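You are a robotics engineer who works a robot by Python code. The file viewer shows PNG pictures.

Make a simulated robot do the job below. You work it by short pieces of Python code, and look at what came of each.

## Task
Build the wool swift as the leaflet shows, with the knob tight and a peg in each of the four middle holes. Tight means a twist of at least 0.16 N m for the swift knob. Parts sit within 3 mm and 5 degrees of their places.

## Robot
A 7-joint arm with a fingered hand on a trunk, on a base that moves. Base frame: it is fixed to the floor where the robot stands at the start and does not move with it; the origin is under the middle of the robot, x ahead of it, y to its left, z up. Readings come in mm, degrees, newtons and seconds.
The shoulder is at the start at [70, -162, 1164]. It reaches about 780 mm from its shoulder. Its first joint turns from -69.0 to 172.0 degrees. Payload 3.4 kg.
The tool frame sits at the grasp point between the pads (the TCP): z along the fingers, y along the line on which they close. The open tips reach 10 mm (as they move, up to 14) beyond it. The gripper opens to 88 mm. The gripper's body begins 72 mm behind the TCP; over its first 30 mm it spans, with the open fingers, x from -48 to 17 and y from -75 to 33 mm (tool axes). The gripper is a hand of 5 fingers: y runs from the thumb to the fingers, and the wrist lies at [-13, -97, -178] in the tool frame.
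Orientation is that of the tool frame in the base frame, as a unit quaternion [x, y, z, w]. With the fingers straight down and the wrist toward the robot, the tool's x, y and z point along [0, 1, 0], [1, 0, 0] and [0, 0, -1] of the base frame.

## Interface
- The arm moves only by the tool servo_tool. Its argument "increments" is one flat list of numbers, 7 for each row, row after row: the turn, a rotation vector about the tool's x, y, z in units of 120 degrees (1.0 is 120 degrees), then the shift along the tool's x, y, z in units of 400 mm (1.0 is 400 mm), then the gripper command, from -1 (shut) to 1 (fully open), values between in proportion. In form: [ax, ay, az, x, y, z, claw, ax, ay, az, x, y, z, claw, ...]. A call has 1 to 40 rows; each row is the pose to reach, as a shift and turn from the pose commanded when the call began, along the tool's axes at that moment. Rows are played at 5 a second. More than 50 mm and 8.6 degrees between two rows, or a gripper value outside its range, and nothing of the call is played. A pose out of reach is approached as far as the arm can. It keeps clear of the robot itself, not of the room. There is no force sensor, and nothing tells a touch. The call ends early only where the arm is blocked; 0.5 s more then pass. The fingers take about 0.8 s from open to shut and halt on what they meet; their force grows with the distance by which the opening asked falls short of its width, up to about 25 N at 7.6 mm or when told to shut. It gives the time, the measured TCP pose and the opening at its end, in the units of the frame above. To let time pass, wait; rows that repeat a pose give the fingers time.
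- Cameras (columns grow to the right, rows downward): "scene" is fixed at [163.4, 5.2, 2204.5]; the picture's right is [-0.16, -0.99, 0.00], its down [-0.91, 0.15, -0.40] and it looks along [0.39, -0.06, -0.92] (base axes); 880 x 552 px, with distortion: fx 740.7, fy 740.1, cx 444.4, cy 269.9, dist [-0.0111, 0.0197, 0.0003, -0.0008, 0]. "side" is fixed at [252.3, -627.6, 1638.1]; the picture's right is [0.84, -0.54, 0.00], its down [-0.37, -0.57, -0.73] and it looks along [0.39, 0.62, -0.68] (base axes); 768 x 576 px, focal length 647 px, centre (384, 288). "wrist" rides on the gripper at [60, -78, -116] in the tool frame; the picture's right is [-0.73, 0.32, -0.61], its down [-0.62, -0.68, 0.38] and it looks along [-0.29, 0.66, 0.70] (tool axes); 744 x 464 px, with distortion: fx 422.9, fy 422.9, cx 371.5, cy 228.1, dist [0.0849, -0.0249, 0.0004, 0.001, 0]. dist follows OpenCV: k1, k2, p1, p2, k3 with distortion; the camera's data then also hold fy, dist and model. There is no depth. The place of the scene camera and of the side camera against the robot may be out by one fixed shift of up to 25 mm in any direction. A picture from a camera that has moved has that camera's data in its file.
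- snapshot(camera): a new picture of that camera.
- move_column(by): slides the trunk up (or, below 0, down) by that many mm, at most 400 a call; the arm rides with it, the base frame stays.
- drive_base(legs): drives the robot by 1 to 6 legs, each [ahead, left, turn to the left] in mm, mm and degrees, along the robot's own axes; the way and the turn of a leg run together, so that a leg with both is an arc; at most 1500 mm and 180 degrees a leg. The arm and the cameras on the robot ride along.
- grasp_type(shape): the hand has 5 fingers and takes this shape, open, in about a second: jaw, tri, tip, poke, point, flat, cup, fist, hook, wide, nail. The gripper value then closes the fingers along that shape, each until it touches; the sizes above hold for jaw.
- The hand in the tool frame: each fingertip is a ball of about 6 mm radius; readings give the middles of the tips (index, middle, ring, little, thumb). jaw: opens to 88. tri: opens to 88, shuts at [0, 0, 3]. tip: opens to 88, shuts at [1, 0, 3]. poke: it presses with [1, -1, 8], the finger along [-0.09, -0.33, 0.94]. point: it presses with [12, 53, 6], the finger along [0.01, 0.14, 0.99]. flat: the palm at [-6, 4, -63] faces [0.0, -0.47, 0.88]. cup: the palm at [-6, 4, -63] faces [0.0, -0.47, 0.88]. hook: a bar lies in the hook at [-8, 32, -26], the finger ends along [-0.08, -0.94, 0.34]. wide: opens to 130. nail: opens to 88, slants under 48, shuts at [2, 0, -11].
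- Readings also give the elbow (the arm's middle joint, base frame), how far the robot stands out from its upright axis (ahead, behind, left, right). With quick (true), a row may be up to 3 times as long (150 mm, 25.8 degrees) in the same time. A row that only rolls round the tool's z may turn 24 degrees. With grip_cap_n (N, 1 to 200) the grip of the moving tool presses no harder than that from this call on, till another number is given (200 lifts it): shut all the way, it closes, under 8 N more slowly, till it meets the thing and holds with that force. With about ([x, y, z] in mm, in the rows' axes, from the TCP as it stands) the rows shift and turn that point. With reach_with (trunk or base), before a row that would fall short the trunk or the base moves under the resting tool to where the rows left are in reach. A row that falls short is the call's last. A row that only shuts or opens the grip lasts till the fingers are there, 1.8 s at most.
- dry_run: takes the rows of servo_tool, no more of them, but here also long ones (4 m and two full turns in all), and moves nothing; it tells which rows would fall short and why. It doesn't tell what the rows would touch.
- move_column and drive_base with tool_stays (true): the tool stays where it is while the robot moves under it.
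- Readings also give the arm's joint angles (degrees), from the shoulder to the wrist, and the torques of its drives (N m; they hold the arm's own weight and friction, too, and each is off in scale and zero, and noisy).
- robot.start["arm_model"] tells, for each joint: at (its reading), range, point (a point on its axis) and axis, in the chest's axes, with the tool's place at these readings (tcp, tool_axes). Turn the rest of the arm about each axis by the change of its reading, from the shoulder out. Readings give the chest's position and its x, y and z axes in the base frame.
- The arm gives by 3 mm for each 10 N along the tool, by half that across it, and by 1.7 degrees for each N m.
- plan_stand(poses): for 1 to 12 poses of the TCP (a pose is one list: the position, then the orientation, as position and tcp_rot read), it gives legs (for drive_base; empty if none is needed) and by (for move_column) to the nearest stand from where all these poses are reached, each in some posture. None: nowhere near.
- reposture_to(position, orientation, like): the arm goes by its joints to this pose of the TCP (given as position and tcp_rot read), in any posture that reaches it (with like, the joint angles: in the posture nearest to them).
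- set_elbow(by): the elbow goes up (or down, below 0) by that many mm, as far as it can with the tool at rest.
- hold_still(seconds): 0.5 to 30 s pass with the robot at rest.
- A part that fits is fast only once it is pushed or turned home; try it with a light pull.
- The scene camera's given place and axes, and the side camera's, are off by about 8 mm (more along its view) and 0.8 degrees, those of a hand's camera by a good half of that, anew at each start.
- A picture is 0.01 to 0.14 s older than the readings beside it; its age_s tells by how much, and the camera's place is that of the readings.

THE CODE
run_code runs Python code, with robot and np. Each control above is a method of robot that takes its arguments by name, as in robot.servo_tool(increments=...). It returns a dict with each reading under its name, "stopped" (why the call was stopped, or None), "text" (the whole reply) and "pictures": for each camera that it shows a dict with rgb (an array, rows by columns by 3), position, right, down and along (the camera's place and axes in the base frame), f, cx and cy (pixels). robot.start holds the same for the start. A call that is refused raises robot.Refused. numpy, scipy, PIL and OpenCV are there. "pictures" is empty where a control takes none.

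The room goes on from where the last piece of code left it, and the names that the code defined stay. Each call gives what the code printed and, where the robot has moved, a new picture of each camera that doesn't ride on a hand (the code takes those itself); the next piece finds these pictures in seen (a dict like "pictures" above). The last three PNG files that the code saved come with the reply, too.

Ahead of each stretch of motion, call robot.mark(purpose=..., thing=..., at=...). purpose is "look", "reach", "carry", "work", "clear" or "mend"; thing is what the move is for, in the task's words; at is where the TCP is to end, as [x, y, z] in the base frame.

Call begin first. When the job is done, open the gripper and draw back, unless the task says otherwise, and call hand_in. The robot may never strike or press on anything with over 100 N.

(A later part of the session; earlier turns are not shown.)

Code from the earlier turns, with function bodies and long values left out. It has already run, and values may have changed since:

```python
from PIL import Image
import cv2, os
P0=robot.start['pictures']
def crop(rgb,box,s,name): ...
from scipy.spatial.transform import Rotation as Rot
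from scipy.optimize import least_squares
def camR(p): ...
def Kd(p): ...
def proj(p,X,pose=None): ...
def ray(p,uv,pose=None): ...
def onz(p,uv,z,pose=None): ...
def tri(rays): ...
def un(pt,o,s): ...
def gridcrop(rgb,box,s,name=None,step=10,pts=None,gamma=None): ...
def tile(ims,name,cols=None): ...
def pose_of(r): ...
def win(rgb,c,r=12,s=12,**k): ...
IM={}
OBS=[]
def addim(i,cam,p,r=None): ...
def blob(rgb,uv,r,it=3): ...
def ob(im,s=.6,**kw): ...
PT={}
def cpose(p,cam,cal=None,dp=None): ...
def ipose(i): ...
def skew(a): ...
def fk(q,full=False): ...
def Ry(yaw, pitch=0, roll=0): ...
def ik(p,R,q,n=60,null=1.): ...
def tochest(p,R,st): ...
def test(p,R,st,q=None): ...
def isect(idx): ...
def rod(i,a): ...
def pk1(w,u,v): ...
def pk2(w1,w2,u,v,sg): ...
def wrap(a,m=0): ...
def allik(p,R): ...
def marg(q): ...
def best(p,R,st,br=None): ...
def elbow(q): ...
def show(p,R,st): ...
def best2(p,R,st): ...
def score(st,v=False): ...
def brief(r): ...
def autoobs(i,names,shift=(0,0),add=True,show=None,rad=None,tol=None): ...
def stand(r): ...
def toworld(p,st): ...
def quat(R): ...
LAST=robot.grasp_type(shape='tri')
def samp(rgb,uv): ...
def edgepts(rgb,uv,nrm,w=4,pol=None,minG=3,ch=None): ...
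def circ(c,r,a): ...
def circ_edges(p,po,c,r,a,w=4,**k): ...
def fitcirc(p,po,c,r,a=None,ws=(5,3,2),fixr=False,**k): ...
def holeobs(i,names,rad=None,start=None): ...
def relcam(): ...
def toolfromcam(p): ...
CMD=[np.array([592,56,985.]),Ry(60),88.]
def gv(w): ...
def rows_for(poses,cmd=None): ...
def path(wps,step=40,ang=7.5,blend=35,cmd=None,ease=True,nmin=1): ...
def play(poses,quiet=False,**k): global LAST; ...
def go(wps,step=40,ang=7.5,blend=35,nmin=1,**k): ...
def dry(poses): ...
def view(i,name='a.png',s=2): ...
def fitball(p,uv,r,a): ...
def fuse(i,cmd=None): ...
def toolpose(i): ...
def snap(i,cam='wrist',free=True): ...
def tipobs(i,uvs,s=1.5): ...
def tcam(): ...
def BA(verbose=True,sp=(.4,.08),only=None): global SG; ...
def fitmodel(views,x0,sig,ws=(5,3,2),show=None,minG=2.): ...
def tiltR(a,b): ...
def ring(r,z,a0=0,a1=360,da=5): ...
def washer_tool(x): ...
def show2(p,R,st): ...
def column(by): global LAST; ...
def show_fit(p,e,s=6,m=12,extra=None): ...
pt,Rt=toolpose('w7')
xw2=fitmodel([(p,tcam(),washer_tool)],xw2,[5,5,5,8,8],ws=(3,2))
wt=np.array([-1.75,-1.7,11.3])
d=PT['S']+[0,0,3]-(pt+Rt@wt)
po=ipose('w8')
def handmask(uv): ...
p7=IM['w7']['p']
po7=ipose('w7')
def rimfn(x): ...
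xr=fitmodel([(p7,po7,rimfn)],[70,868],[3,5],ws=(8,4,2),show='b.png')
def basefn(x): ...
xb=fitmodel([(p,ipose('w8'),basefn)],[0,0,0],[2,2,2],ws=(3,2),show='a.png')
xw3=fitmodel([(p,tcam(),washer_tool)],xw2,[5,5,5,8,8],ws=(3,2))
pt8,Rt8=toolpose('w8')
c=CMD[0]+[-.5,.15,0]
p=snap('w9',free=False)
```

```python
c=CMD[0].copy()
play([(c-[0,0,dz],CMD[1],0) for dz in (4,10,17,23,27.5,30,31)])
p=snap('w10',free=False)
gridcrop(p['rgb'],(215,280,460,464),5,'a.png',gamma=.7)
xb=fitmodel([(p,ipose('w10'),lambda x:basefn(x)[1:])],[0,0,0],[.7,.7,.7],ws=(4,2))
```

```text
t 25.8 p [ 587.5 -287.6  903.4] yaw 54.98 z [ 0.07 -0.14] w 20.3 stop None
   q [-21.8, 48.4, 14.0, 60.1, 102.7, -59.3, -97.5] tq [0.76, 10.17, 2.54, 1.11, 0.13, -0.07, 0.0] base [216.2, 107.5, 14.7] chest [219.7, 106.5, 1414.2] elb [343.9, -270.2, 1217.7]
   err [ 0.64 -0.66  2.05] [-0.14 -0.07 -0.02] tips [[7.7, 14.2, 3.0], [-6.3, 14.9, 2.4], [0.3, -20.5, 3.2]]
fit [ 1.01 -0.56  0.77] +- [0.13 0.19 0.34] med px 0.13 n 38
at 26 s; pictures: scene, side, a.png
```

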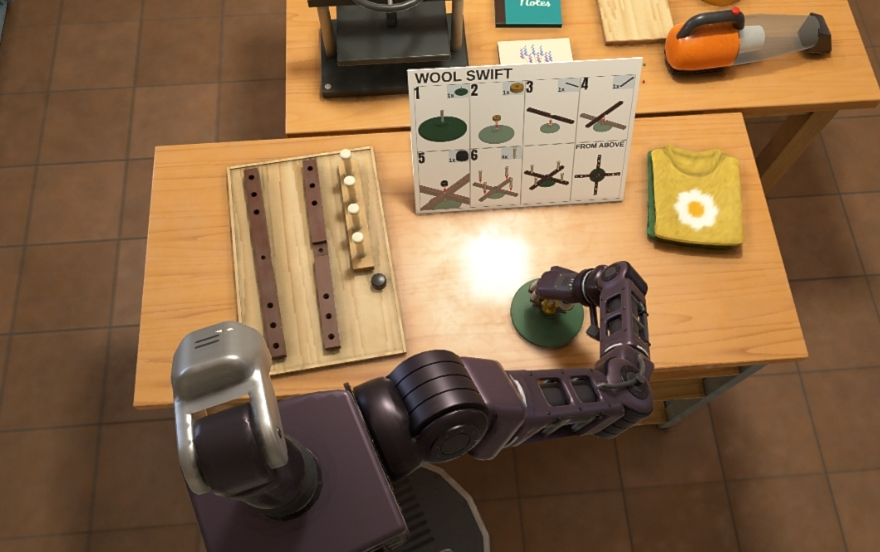

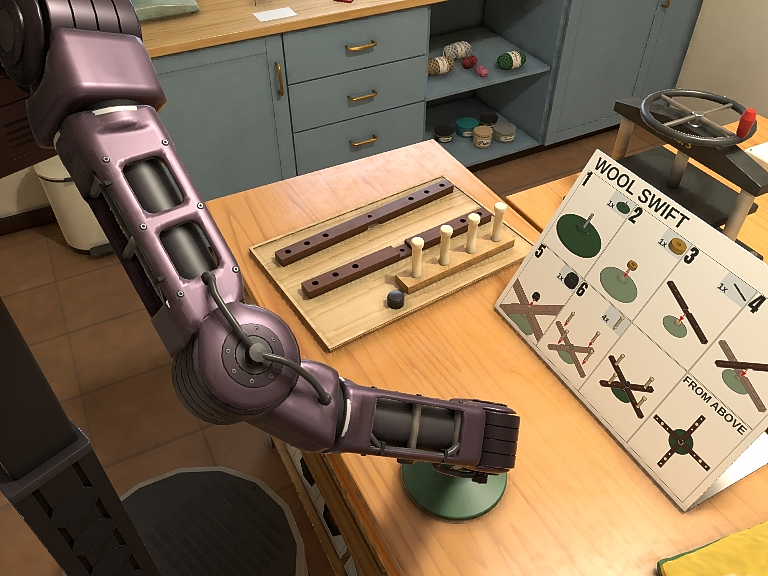

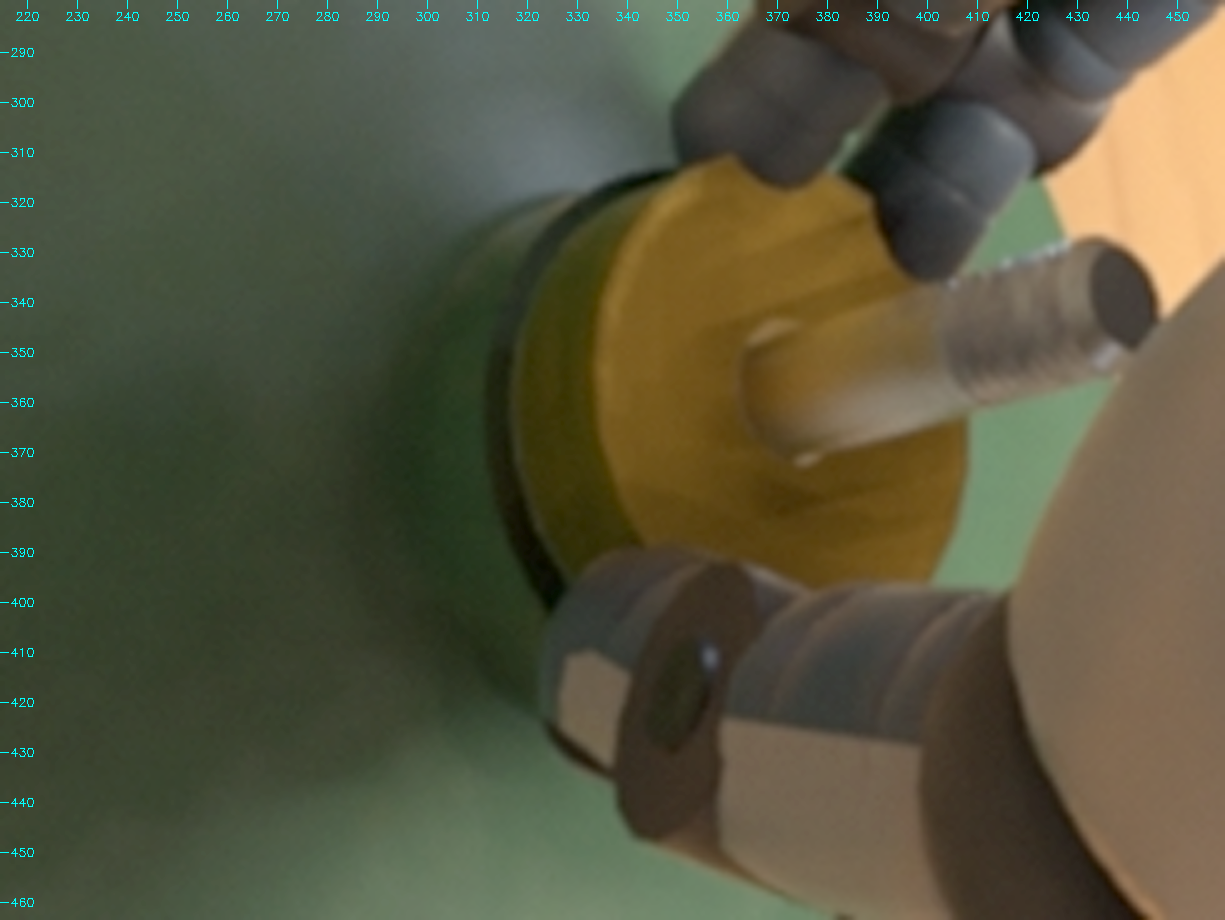

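```python
def frame(n):
    P=np.array([PT[n+k] for k in '123456']); c=P.mean(0); d=np.linalg.svd(P-c)[2][0]; d*=np.sign(d[0]); 
    print(n,c,np.degrees(np.arctan2(d[1],d[0])),(P-c)@d); return c,np.degrees(np.arctan2(d[1],d[0]))
cA,hA=frame('A');cB,hB=frame('B')
def Rz(a): return Rot.from_euler('z',a,degrees=True).as_matrix()
def seg(a,b,n=20): return np.linspace(a,b,n)
def armfn(c,h):
    def fn(x):
        T=lambda X:X@Rz(h).T+c; w,L,H=x
        return [(T(seg([-L+3,w,0],[-L+55,w,0])),{}),(T(seg([-L+3,-w,0],[-L+55,-w,0])),{}),(T(seg([-L,-w+3,0],[-L,w-3,0],10)),{}),(T(seg([-L+3,-w,-H],[-L+30,-w,-H])),{})]
    return fn
xa=fitmodel([(IM[i]['p'],ipose(i),armfn(cA,hA)) for i in('w3','w4')],[13,200,18],[3,5,3],ws=(6,3,2),show='a.png',minG=1)
print(Rz(hA).T@(onz(IM['w3']['p'],(456.5,287.5),cA[2],ipose('w3'))-cA))
for uv in [un((489,541),(215,135),5),un((553,527),(215,135),5),un((500,611),(215,135),5),un((563,599),(215,135),5)]:
    print(Rz(hA).T@(onz(P0['scene'],uv,cA[2],ipose('sc0'))-cA))
gridcrop(IM['w5']['p']['rgb'],(500,100,600,180),10,'b.png',gamma=.7,pts=proj(IM['w5']['p'],np.array([[s*13,-13,z] for s in(-1,1) for z in(-9,-18)])@Rz(hB).T+cB,ipose('w5')))
```

```text
A [780.2  116.6  885.76] 0.2568310396893268 [ 180.46  140.06   99.98 -100.14 -140.18 -180.18]
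B [779.28 226.19 885.76] 2.9411168797920655 [ 179.98  140.16  100.08 -100.09 -140.04 -180.09]
fit [ 13.93 200.15  18.19] +- [0.03 0.05 0.13] med px 0.17 n 137
[-15.7   13.99   0.  ]
[13.32 12.66  0.  ]
[ 15.05 -12.36   0.  ]
[-16.86  11.73   0.  ]
[-15.97 -12.62   0.  ]
at 26 s; pictures: a.png, b.png
```

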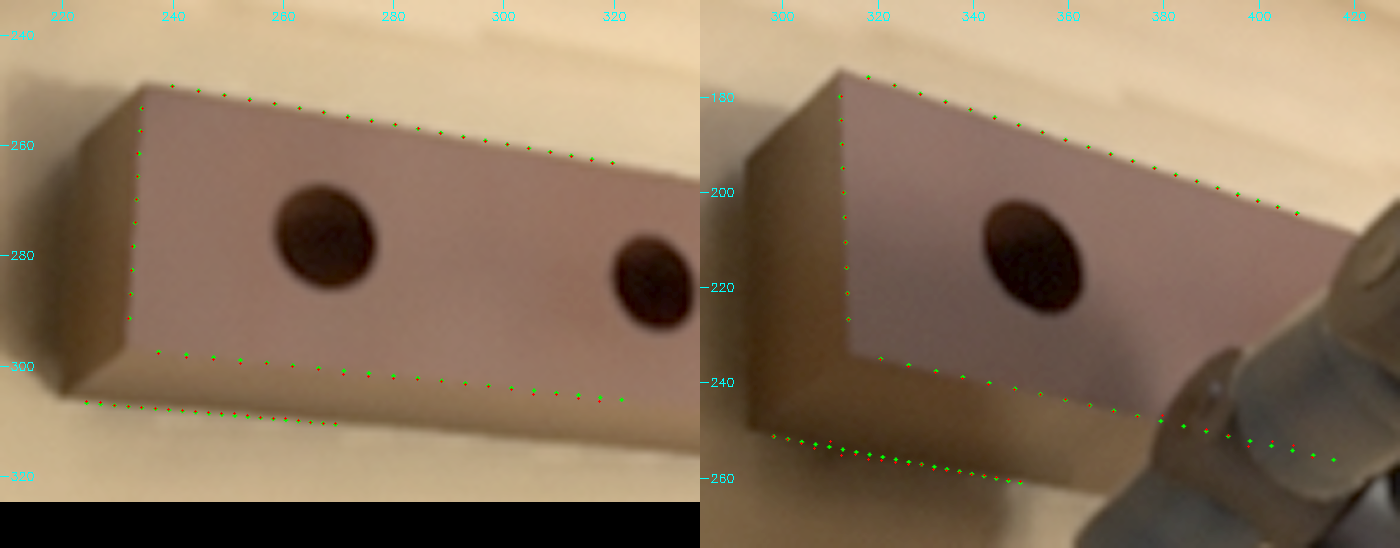

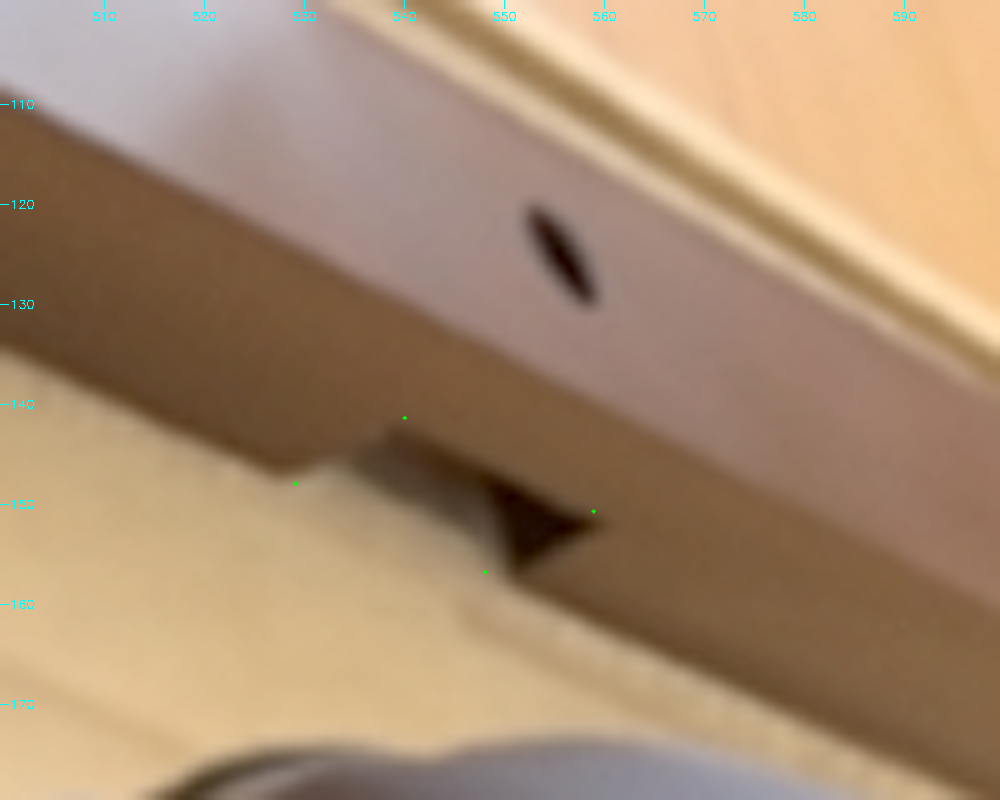

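```python
robot.mark(purpose='clear',thing='washer',at=[587,-287,965])
c=CMD[0].copy()
play([(c,CMD[1],46)],quiet=True)
gA=cA+Rz(hA)@[27,0,0]; gA[2]=879.7
robot.mark(purpose='reach',thing='notched arm (step 3)',at=gA.round(0).tolist())
ps_=path([(c+[0,0,85],None,46),(gA*[1,1,0]+[0,0,992],Ry(90+hA),46)],step=42,blend=45)
r=dry(ps_)
if 'every row' in r['text']:
    play(ps_); p=snap('w11',free=False); Image.fromarray(p['rgb']).resize((1488,928),Image.BICUBIC).save('a.png')
```

```text
every row is in reach
fingertips at the last pose, as now bent (base frame): [[799.0, 145.0, 990.0], [813.0, 145.0, 990.0], [828.0, 111.0, 1041.0], [838.0, 109.0, 1045.0], [807.0, 86.0, 991.0]]
t 31.0 p [806.8 116.  994.4] yaw 90.23 z [ 0.11 -0.11] w 45.7 stop None
   q [46.5, 19.8, -33.3, 44.3, 72.8, -71.2, -77.2] tq [11.77, 2.53, 2.46, 3.7, 0.38, 0.23, 0.05] base [216.2, 107.5, 14.7] chest [220.4, 107.7, 1413.6] elb [577.1, -57.0, 1229.4]
   err [-0.4  -0.72  2.4 ] [-0.11 -0.11 -0.03] tips [[7.2, 29.3, 3.0], [-6.0, 28.9, 3.3], [0.2, -30.4, 2.1]]
at 31 s; pictures: scene, side, a.png
```

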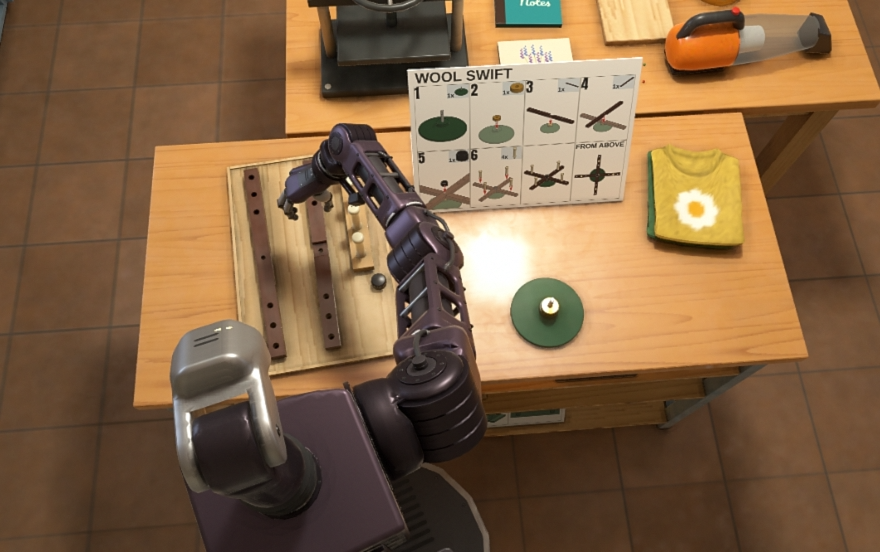

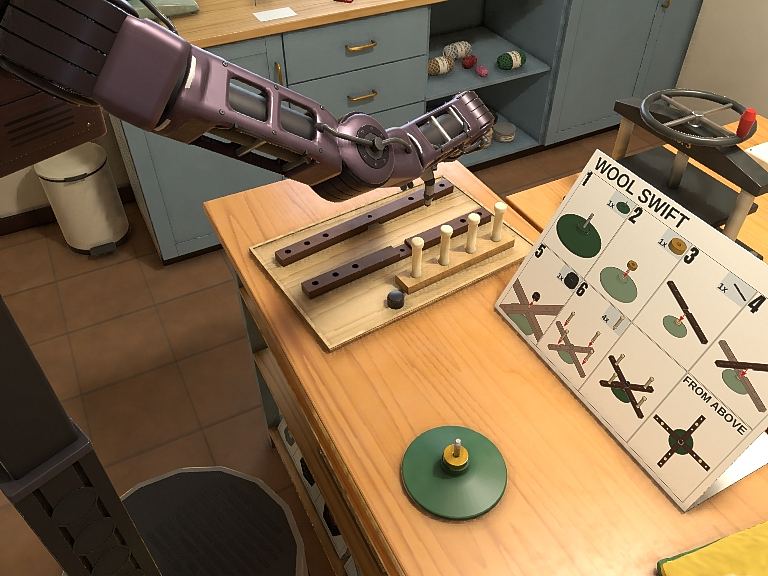

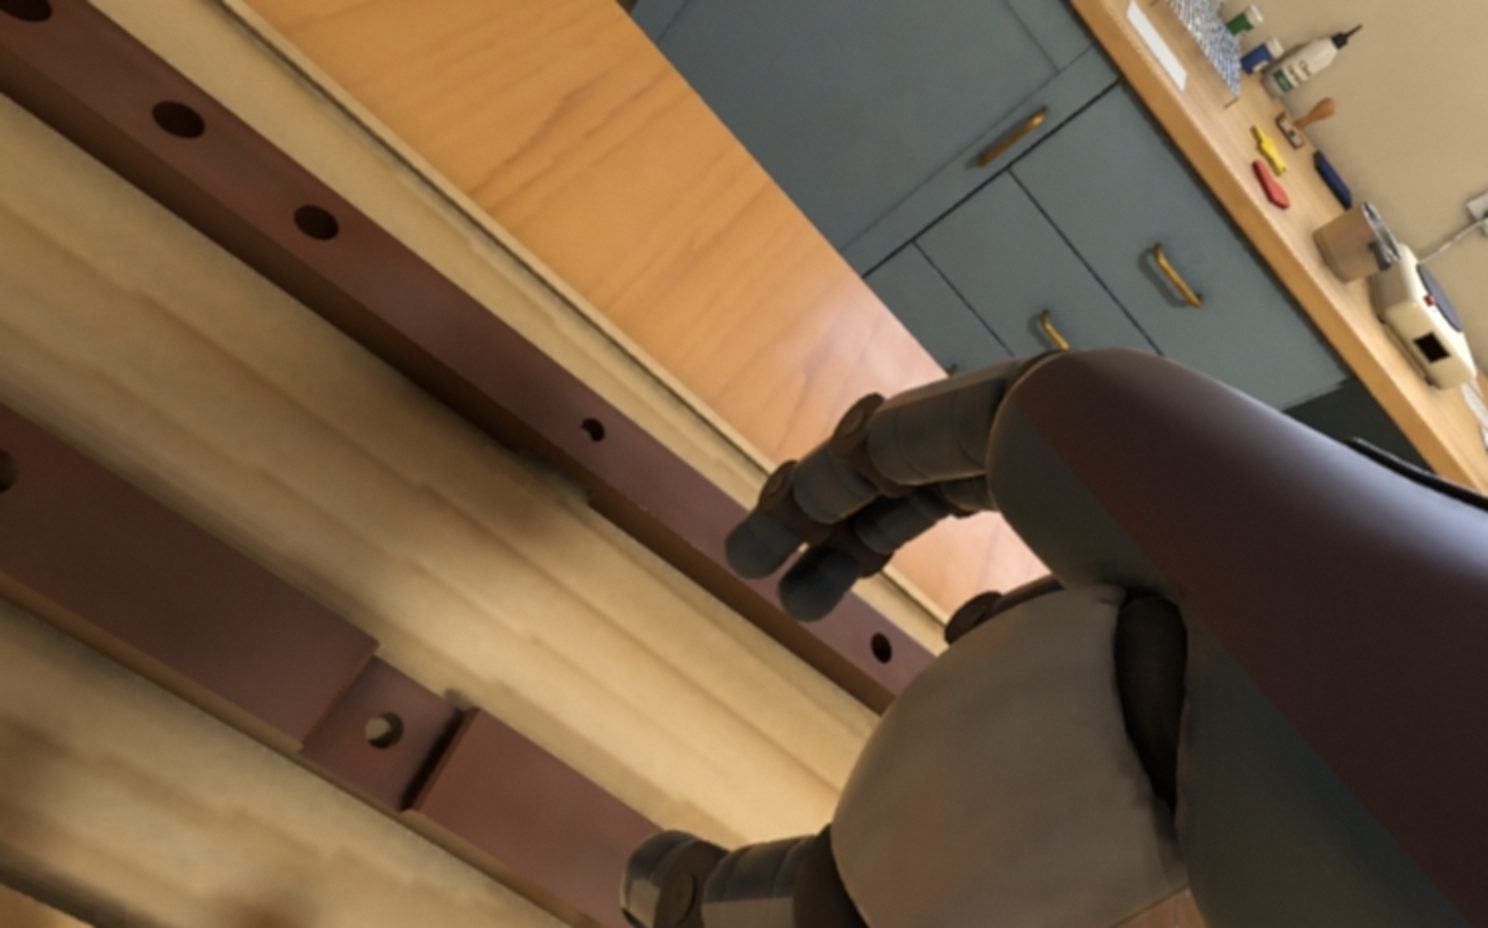

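```python
o,ims=holeobs('w11',['B5','B4','B0','B3','A0'])
for n,q in o.items(): OBS.append(('w11',n,q,.25))
column(-85)
p=snap('w12',free=False); Image.fromarray(p['rgb']).resize((1488,928),Image.BICUBIC).save('b.png')
o,ims2=holeobs('w12',['B4','B0','A0'])
for n,q in o.items(): OBS.append(('w12',n,q,.25))
tile(ims+ims2,'a.png',5)
BA(); cA,hA=frame('A'); pt,Rt=toolpose('w12'); print(pt,Rt.T@(cA-pt),PT['S'],PT['H'])
```

```text
t 32.7 p [808.  116.2 909.9] yaw 90.00 z [0.11 0.  ] w 45.7 stop None
   q [46.7, 19.8, -33.8, 44.1, 73.2, -70.9, -77.1] tq [11.93, 1.77, 2.39, 3.31, 0.46, 0.21, -0.03] base [216.2, 107.5, 14.7] chest [220.8, 106.7, 1331.1] elb [574.9, -58.3, 1142.5]
   err [ 0.8  -0.52  2.9 ]
scene [ 9.62  4.96 12.95 -0.77  0.9   0.41] +- [4.37 4.77 2.35 0.19 0.18 0.1 ]
side [2.96 9.74 5.69 0.04 0.41 0.41] +- [2.72 2.08 2.18 0.1  0.13 0.09]
wrist [ -2.3  -10.25   5.3    0.64   0.3    0.23] +- [0.36 0.45 1.06 0.09 0.07 0.09]
sc0 rms 0.16 [] 
sd0 rms 0.16 [] 
w0 rms 0.29 [] [ 0.06  0.03 -0.12 -0.1   0.06 -0.02]
w1 rms 0.06 [] [-0.46  0.04 -0.05  0.01  0.03  0.01]
w2 rms 0.07 [] [ 0.08  0.01  0.01  0.02 -0.02  0.  ]
w3 rms 0.1 [] [ 0.11 -0.16  0.25  0.02 -0.03 -0.02]
w4 rms 0.09 [] [-0.18 -0.06  0.    0.02 -0.    0.06]
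w5 rms 0.1 [] [-0.07  0.67  0.05  0.03 -0.03  0.03]
w7 rms 0.17 [] [ 0.48  0.28  0.23  0.03 -0.04  0.01]
w11 rms 4.34 [('B3', [-0.5, 13.7])] [ 0.52 -0.13 -0.47 -0.1   0.13 -0.19]
w12 rms 0.02 [] [-0.41 -0.24 -0.27 -0.01 -0.01  0.02]
tips rms 1.29 [] 
A [780.03 116.8  885.88] 0.2875029550541691 [ 180.34  139.97   99.94 -100.08 -140.1  -180.08]
[807.39 115.93 909.42] [27.41  0.91 23.47] [ 585.83 -290.82  934.62] [ 585.83 -290.78  893.42]
at 33 s; pictures: scene, side, b.png, a.png
```

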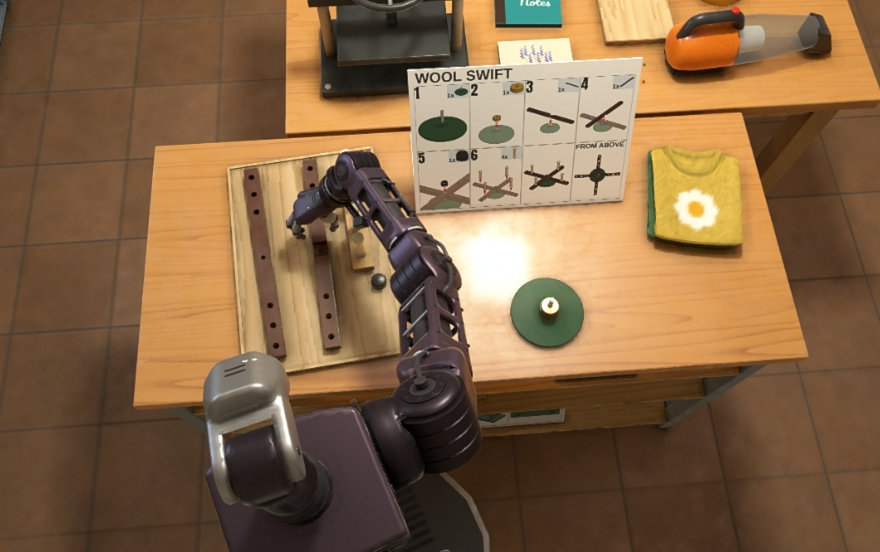

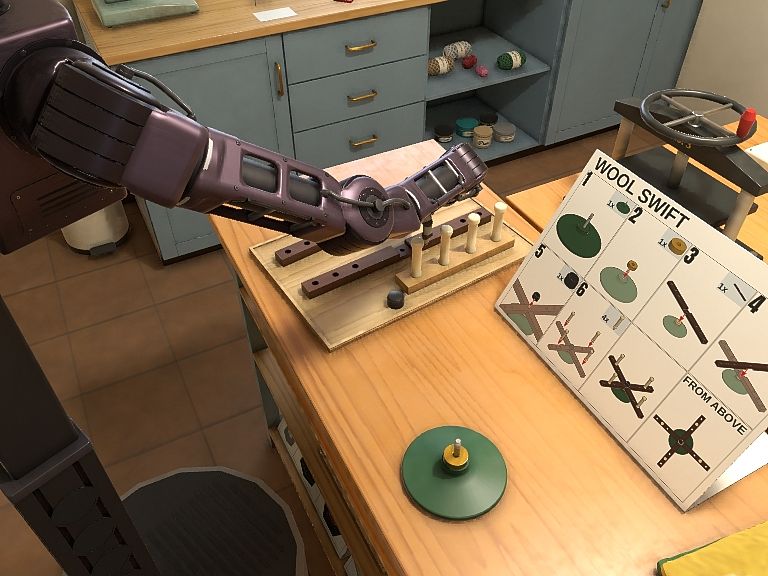

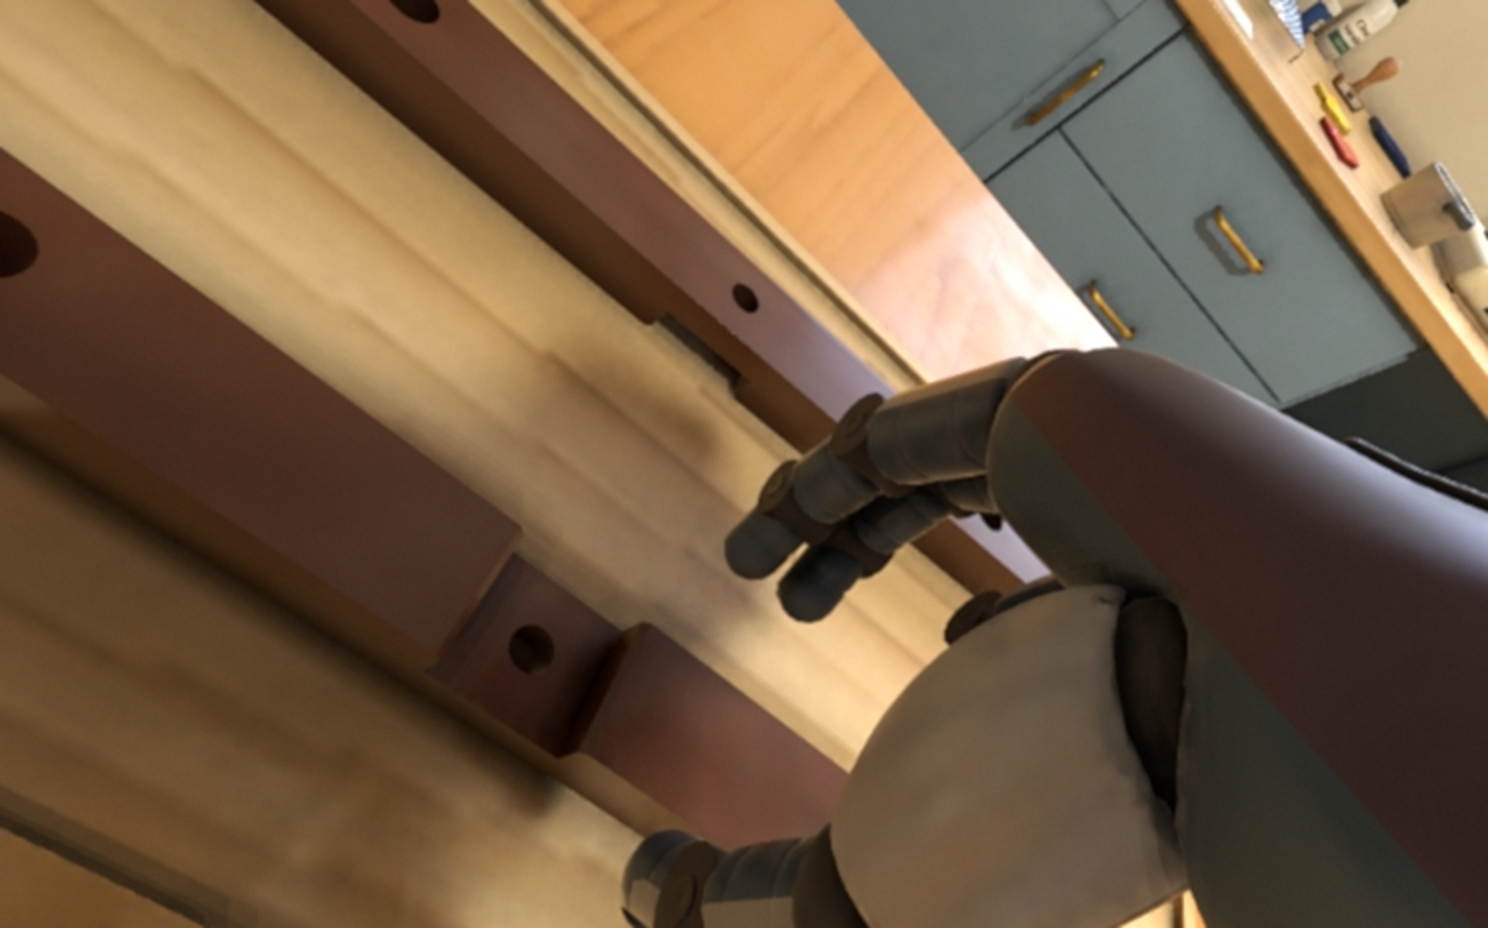

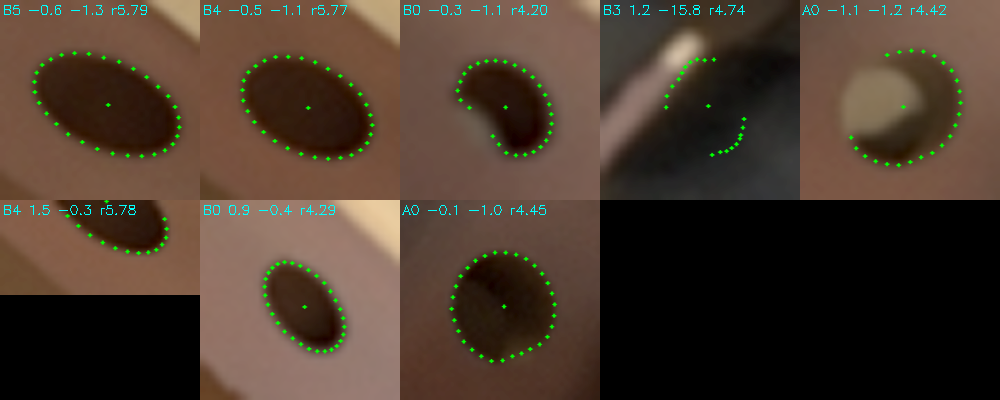

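```python
OBS[:]=[o for o in OBS if (o[0],o[1])!=('w11','B3')]
BA(False); cA,hA=frame('A'); pt,Rt=toolpose('w12')
gA=cA+Rz(hA)@[27,0,0]; gA[2]=880.2; d=gA-pt; print(d)
go([(CMD[0]+d,None,44)],step=14,quiet=True)
play([(CMD[0],CMD[1],0)],grip_cap_n=25)
p=snap('w13',free=False)
robot.mark(purpose='carry',thing='notched arm (step 3)',at=[605,-310,916])
c=CMD[0].copy()
play([(c+[0,0,dz],CMD[1],0) for dz in (2,6,13,22,28)])
p=snap('w14',free=False)
tile([IM['w13']['p']['rgb'],IM['w14']['p']['rgb']],'a.png')
```

```text
A [780.01 116.68 885.86] 0.2747293639503763 [ 180.38  140.     99.95 -100.1  -140.13 -180.11]
[ -0.59   0.76 -29.35]
t 35.7 p [807.6 117.5 879.7] yaw 90.00 z [0.11 0.  ] w 19.6 stop None
   q [48.3, 16.2, -33.1, 32.4, 73.9, -67.5, -85.4] tq [12.3, 1.45, 1.81, 3.72, 0.38, 0.04, 0.02] base [216.2, 107.5, 14.7] chest [221.1, 106.7, 1331.1] elb [583.7, -34.9, 1146.6]
   err [0.99 0.02 2.05] [ 0.   -0.11 -0.26] tips [[8.9, 17.2, 2.7], [-5.7, 17.6, 3.7], [0.6, -19.4, 2.1]]
t 37.1 p [806.7 116.1 905.2] yaw 90.00 z [ 0.23 -0.11] w 19.0 stop None
   q [46.2, 19.7, -33.4, 44.2, 72.7, -70.7, -77.3] tq [12.66, 2.01, 2.62, 3.41, 0.63, 0.09, 0.0] base [216.2, 107.5, 14.7] chest [221.0, 106.5, 1331.1] elb [574.0, -59.0, 1143.3]
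   err [ 0.09 -1.38 -0.45] [-0.11 -0.23 -0.26] tips [[9.1, 15.7, 2.7], [-5.5, 17.5, 2.7], [-0.6, -18.0, 2.4]]
at 37 s; pictures: scene, side, a.png
```

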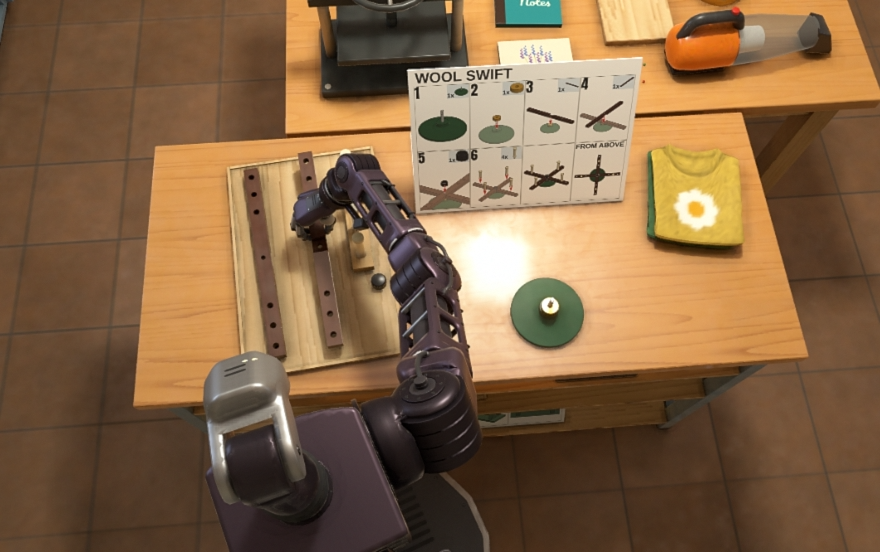

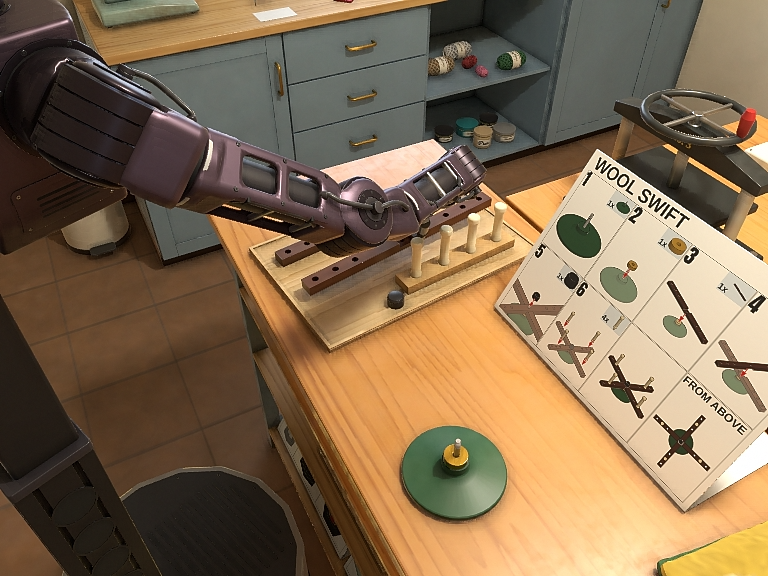

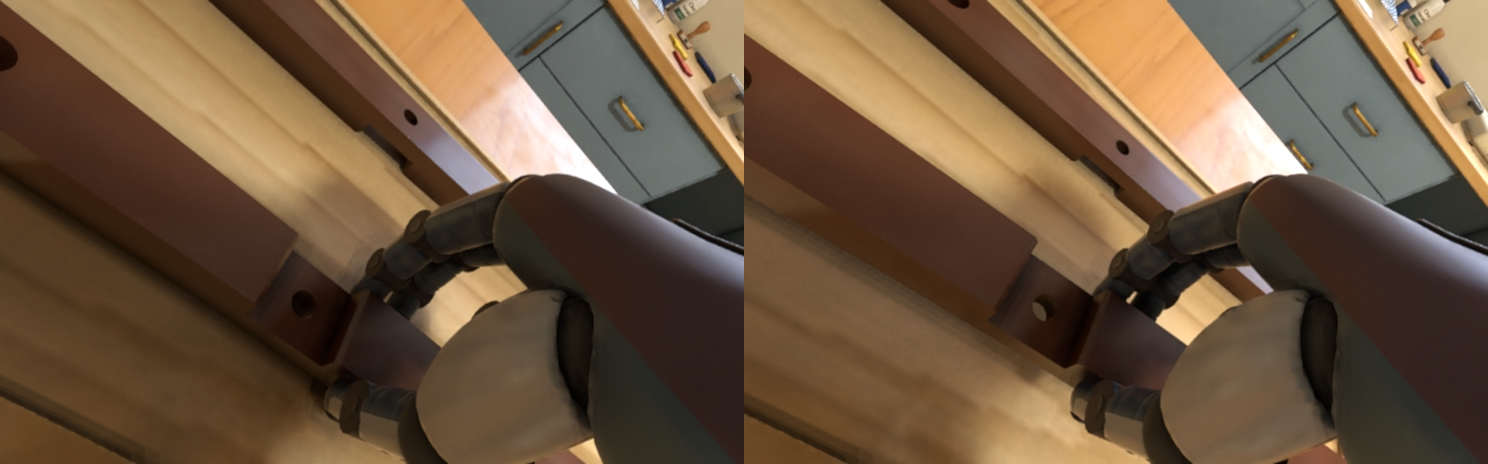

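```python
def fixed(i,pics=None):
    pics=pics or seen
    for c in('scene','side'): addim(i+c,c,pics[c],LAST)
    return IM[i+'scene']['p'],IM[i+'side']['p']
def barT(x):
    # x: centre of top face (3), roll, pitch, heading (deg)
    R=Rz(x[5])@Rot.from_euler('y',x[4],degrees=True).as_matrix()@Rot.from_euler('x',x[3],degrees=True).as_matrix()
    return lambda X:np.atleast_2d(X)@R.T+x[:3],R
HX={'1':180,'2':140,'3':100,'4':-100,'5':-140,'6':-180}
def findholes(p,po,x,keys,r=4.6):
    T,_=barT(x);out={}
    for k in keys:
        out[k]=blob(p['rgb'],proj(p,T([HX[k],0,0]),po)[0],r,6)
    return out
ps,pd=fixed('f14')
gridcrop(ps['rgb'],(280,140,380,360),4,'a.png',gamma=.8)
gridcrop(pd['rgb'],(280,180,520,310),5,'b.png',gamma=.8)
gridcrop(IM['w14']['p']['rgb'],(0,0,460,464),2.5,'c.png',gamma=.55,step=20)
```

```text
at 37 s; pictures: a.png, b.png, c.png
```

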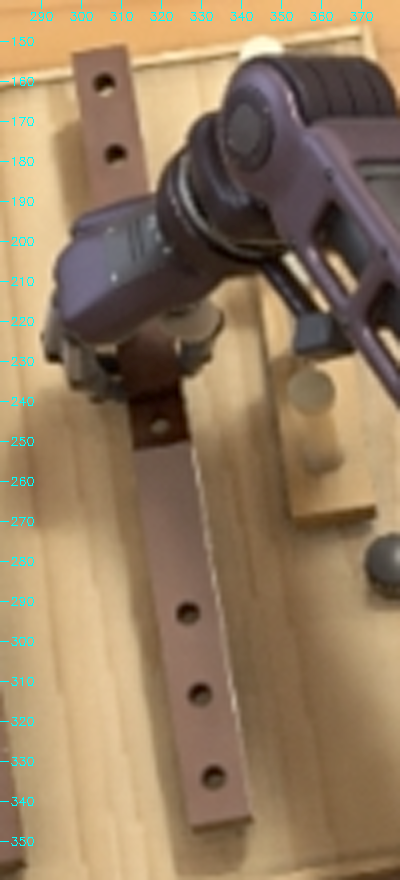

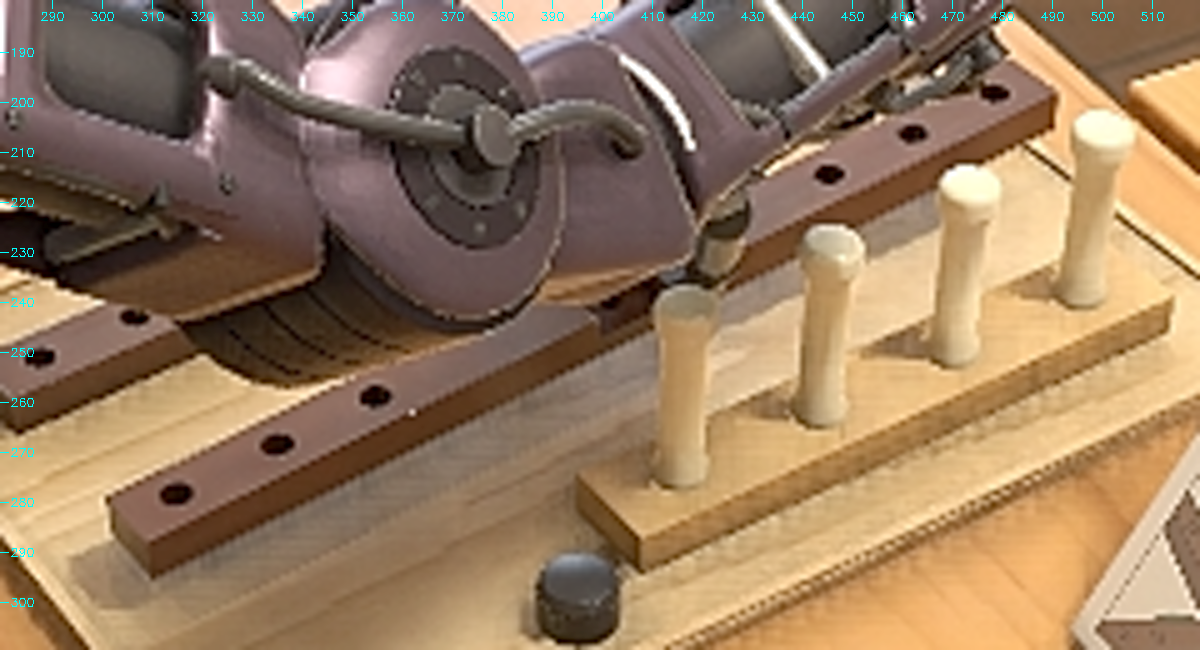

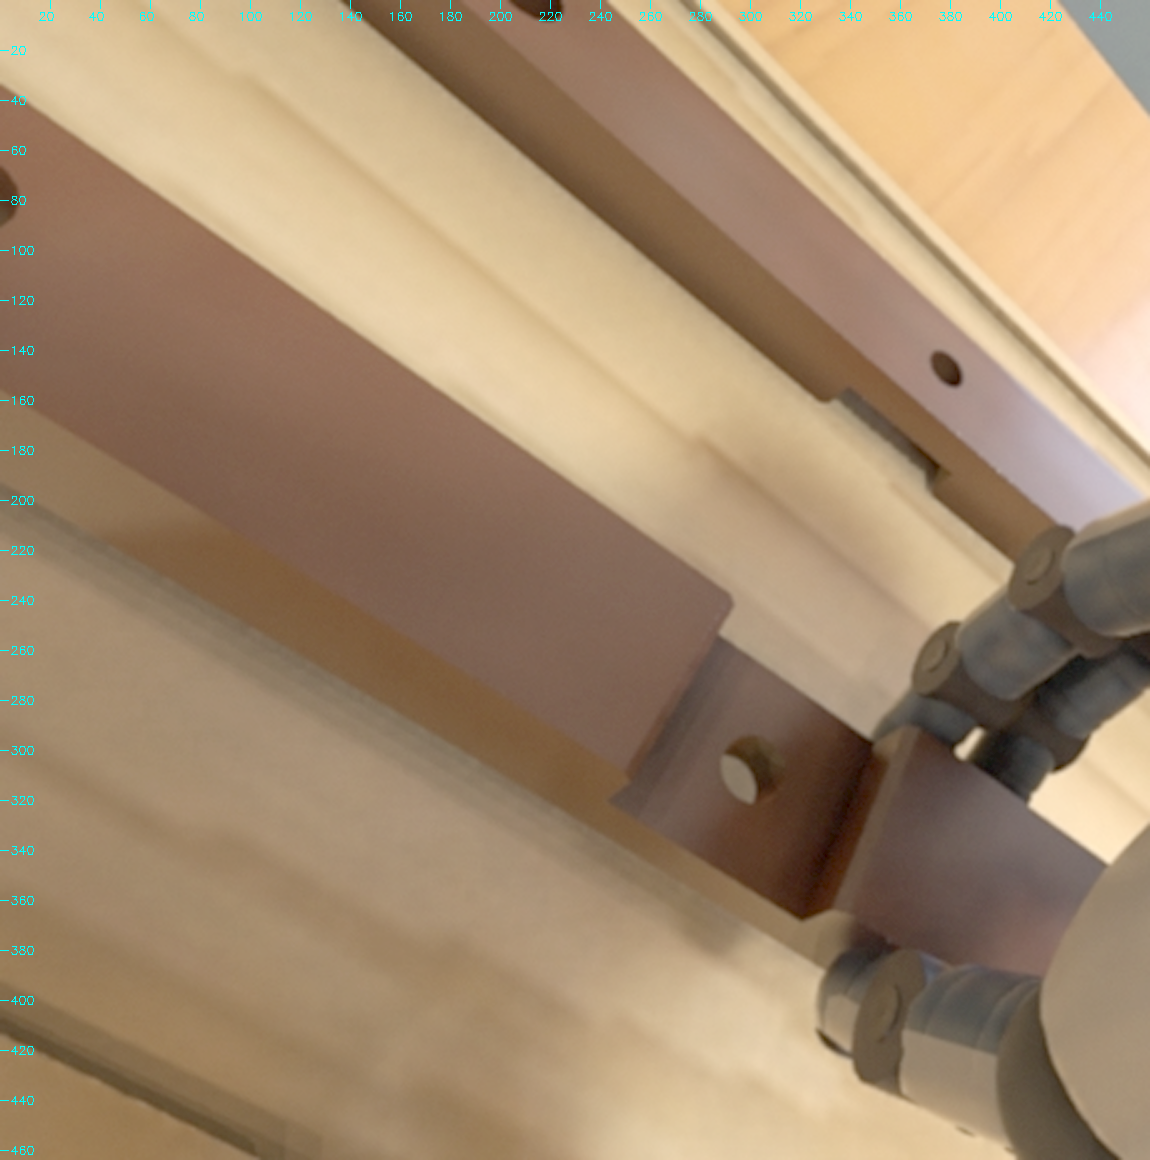

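```python
def init_bar(obs,x0):
    # obs: list of (p,po,xlocal,uv)
    def f(x):
        T,_=barT(x); return np.r_[np.concatenate([proj(p,T(X),po)[0]-uv for p,po,X,uv in obs]),(x[3]-x0[3])*2]
    s=least_squares(f,x0); print('init',s.x,np.abs(s.fun).max()); return s.x
psp,pdp=ipose('f14scene'),ipose('f14side')
obs=[(ps,psp,[HX[k],0,0],uv) for k,uv in zip('12456',[(305.7,160.5),(308.5,178),(326.5,293),(329.6,313),(332.8,334)])]
obs+=[(pd,pdp,[HX[k],0,0],blob(pd['rgb'],uv,4.5)) for k,uv in zip('123456',[(478.5,198),(462,206),(445.3,214.3),(354.5,259),(335,268.3),(314.7,278.3)])]
xA=init_bar(obs,np.r_[cA+[0,0,25],0,0,2])
def fingermask(uv):
    poly=np.array([(345,296),(366,250),(404,215),(510,172),(560,168),(744,240),(744,464),(372,464),(340,440),(324,410),(327,388),(340,378),(412,385),(425,355),(440,342),(408,326),(365,293)],np.float32)
    return np.array([cv2.pointPolygonTest(poly,(float(a),float(b)),True)<-3 for a,b in uv])
def bar_wrist(kind):
    def fn(x):
        T,_=barT(x); m={'mask':fingermask}; c=T([0,0,-5])[0]
        cs=[(T(seg([-92,13.93,0],[-20,13.93,0],25)),m),(T(seg([-92,-13.93,0],[-20,-13.93,0],25)),m),(T(seg([-85,-13.93,-18],[-18,-13.93,-18],25)),dict(m,w=.5)),
            (T(ring(5.78,0,-80,80,10)+[-100,0,0]),m),(T(seg([25,13.93,0],[58,13.93,0],12)),m)]
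        if kind=='A': cs+=[(T(ring(4.45,-9,0,350,10)),dict(m,w=1.3)),(T(seg([-11,13.93,-9],[11,13.93,-9],10)),m),(T(seg([-11,-13.93,-9],[11,-13.93,-9],10)),m)]
        else: cs+=[(T(ring(4.45,0,0,350,10)),dict(m,w=1.3)),(T(seg([-18,13.93,0],[14,13.93,0],12)),m),(T(seg([-18,-13.93,0],[14,-13.93,0],12)),m)]
        return cs
    return fn
def bar_fixed(keys):
    def fn(x):
        T,_=barT(x); return [(T(ring(5.5,0,0,330,30)+[HX[k],0,0]),{'pol':1,'out':T([HX[k],0,0])[0]}) for k in keys]
    return fn
o,_=holeobs('w14',['B0']); OBS.append(('w14','B0',o['B0'],.25))
def report(x,i):
    pt,Rt=toolpose(i); T,R=barT(x); Rl=Rt.T@R
    print('tool',pt,'bar centre in tool',Rt.T@(x[:3]-pt),'bar x in tool (deg)',np.degrees(Rl[:,0])[1:],'bar y z-comp',np.degrees(Rl[2,1]).round(2)); return Rt.T@(x[:3]-pt),Rl
x1=fitmodel([(IM['w14']['p'],ipose('w14'),bar_wrist('A'))],xA,[3,3,3,5,3,3],ws=(8,5,3,2),show='a.png',minG=1); report(x1,'w14')
x2=fitmodel([(IM['w14']['p'],ipose('w14'),bar_wrist('A')),(pd,pdp,bar_fixed('123456')),(ps,psp,bar_fixed('12456'))],x1,[3,3,3,5,3,3],ws=(3,2),minG=1); report(x2,'w14')
x0_=fitmodel([(IM['w13']['p'],ipose('w13'),bar_wrist('A'))],np.r_[cA,0,0,1],[3,3,3,5,3,3],ws=(8,5,3,2),minG=1); report(x0_,'w13');
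```

```text
init [777.56 115.39 910.79  -0.    -3.19   1.67] 0.7384382525839897
fit [778.26 115.05 909.55   0.18  -3.16   1.47] +- [0.11 0.13 0.23 0.12 0.24 0.14] med px 0.17 n 133
tool [806.52 116.07 905.33] bar centre in tool [28.25 -1.   -4.31] bar x in tool (deg) [ 1.41 -2.96] bar y z-comp -0.35
fit [778.25 115.03 909.7    0.06  -3.23   1.48] +- [0.04 0.05 0.09 0.11 0.07 0.04] med px 0.18 n 264
tool [806.52 116.07 905.33] bar centre in tool [28.25 -1.03 -4.47] bar x in tool (deg) [ 1.42 -3.03] bar y z-comp -0.22
fit [779.65 116.97 885.55   0.3   -0.     0.35] +- [0.1  0.11 0.2  0.11 0.23 0.13] med px 0.17 n 132
tool [807.78 117.36 879.66] bar centre in tool [28.12 -0.4  -5.96] bar x in tool (deg) [0.33 0.13] bar y z-comp -0.41
at 37 s; pictures: a.png
```

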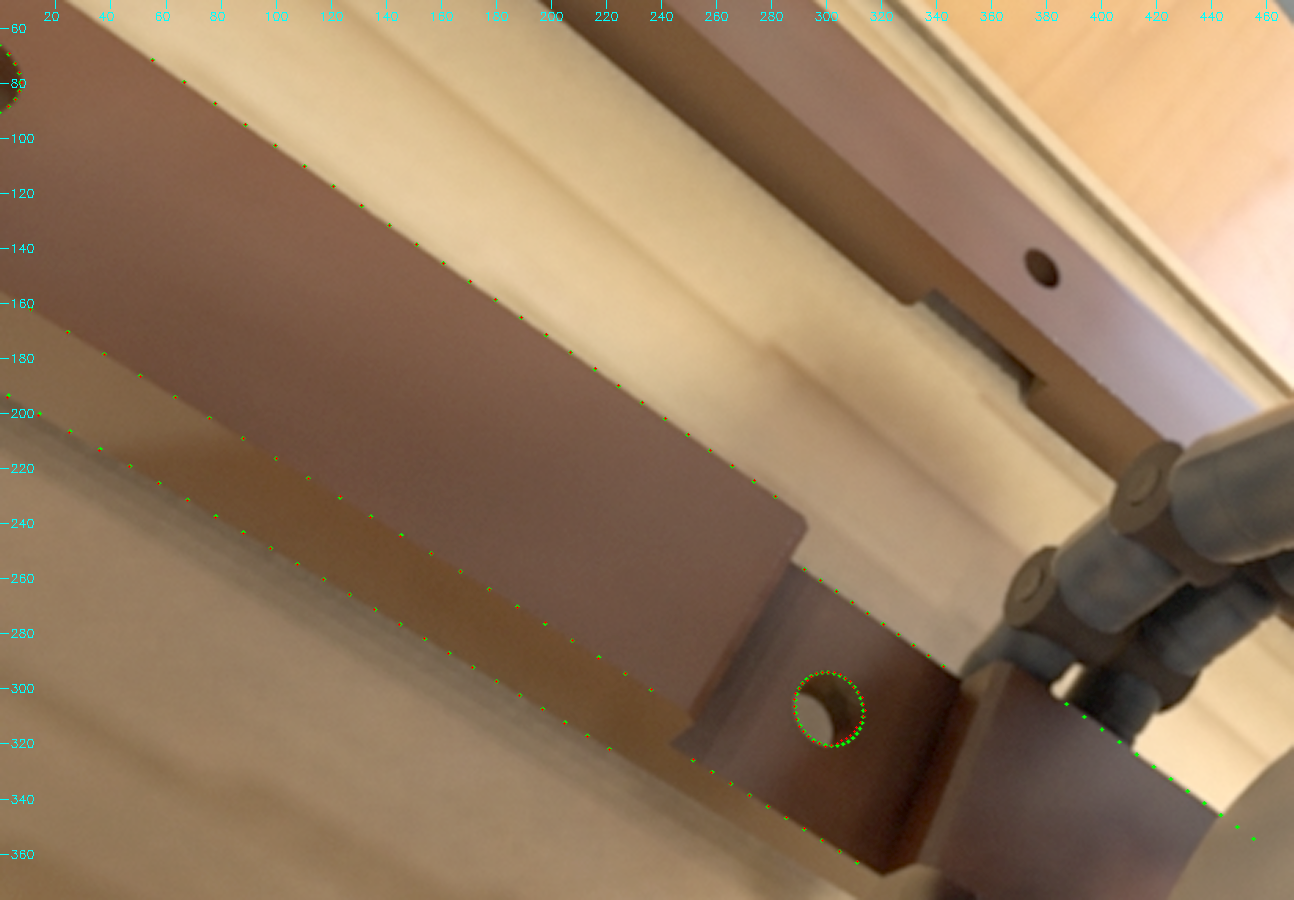

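```python
cl,Rl=report(x2,'w14')
def bar_from_tool(cl,Rl,pt,Rt):
    R=Rt@Rl; e=Rot.from_matrix(R).as_euler('ZYX',degrees=True); return np.r_[pt+Rt@cl,e[2],e[1],e[0]]
def measure_bar(i,kind,show=None,ws=(6,3,2)):
    global cl,Rl
    pt,Rt=toolpose(i); x=fitmodel([(IM[i]['p'],ipose(i),bar_wrist(kind))],bar_from_tool(cl,Rl,pt,Rt),[3,3,3,5,3,3],ws=ws,show=show,minG=1)
    cl,Rl=report(x,i); return x
column(90)
p=snap('w15',free=False); x=measure_bar('w15','A','a.png')
```

```text
tool [806.52 116.07 905.33] bar centre in tool [28.25 -1.03 -4.47] bar x in tool (deg) [ 1.42 -3.03] bar y z-comp -0.22
t 38.7 p [807.1 118.3 996. ] yaw 90.00 z [0.23 0.  ] w 19.1 stop None
   q [46.3, 19.9, -33.7, 44.9, 73.0, -70.9, -76.7] tq [12.3, 2.55, 2.35, 3.96, 0.49, 0.02, 0.07] base [216.2, 107.5, 14.7] chest [221.9, 107.9, 1417.2] elb [572.4, -58.7, 1227.6]
   err [0.49 0.82 0.35]
fit [ 778.2   117.19 1001.8     2.51   -3.69    2.1 ] +- [0.21 0.21 0.39 0.26 0.47 0.25] med px 0.27 n 81
tool [806.81 117.88 996.3 ] bar centre in tool [28.59 -0.66 -5.61] bar x in tool (deg) [ 2.03 -3.47] bar y z-comp -2.55
at 39 s; pictures: scene, side, a.png
```

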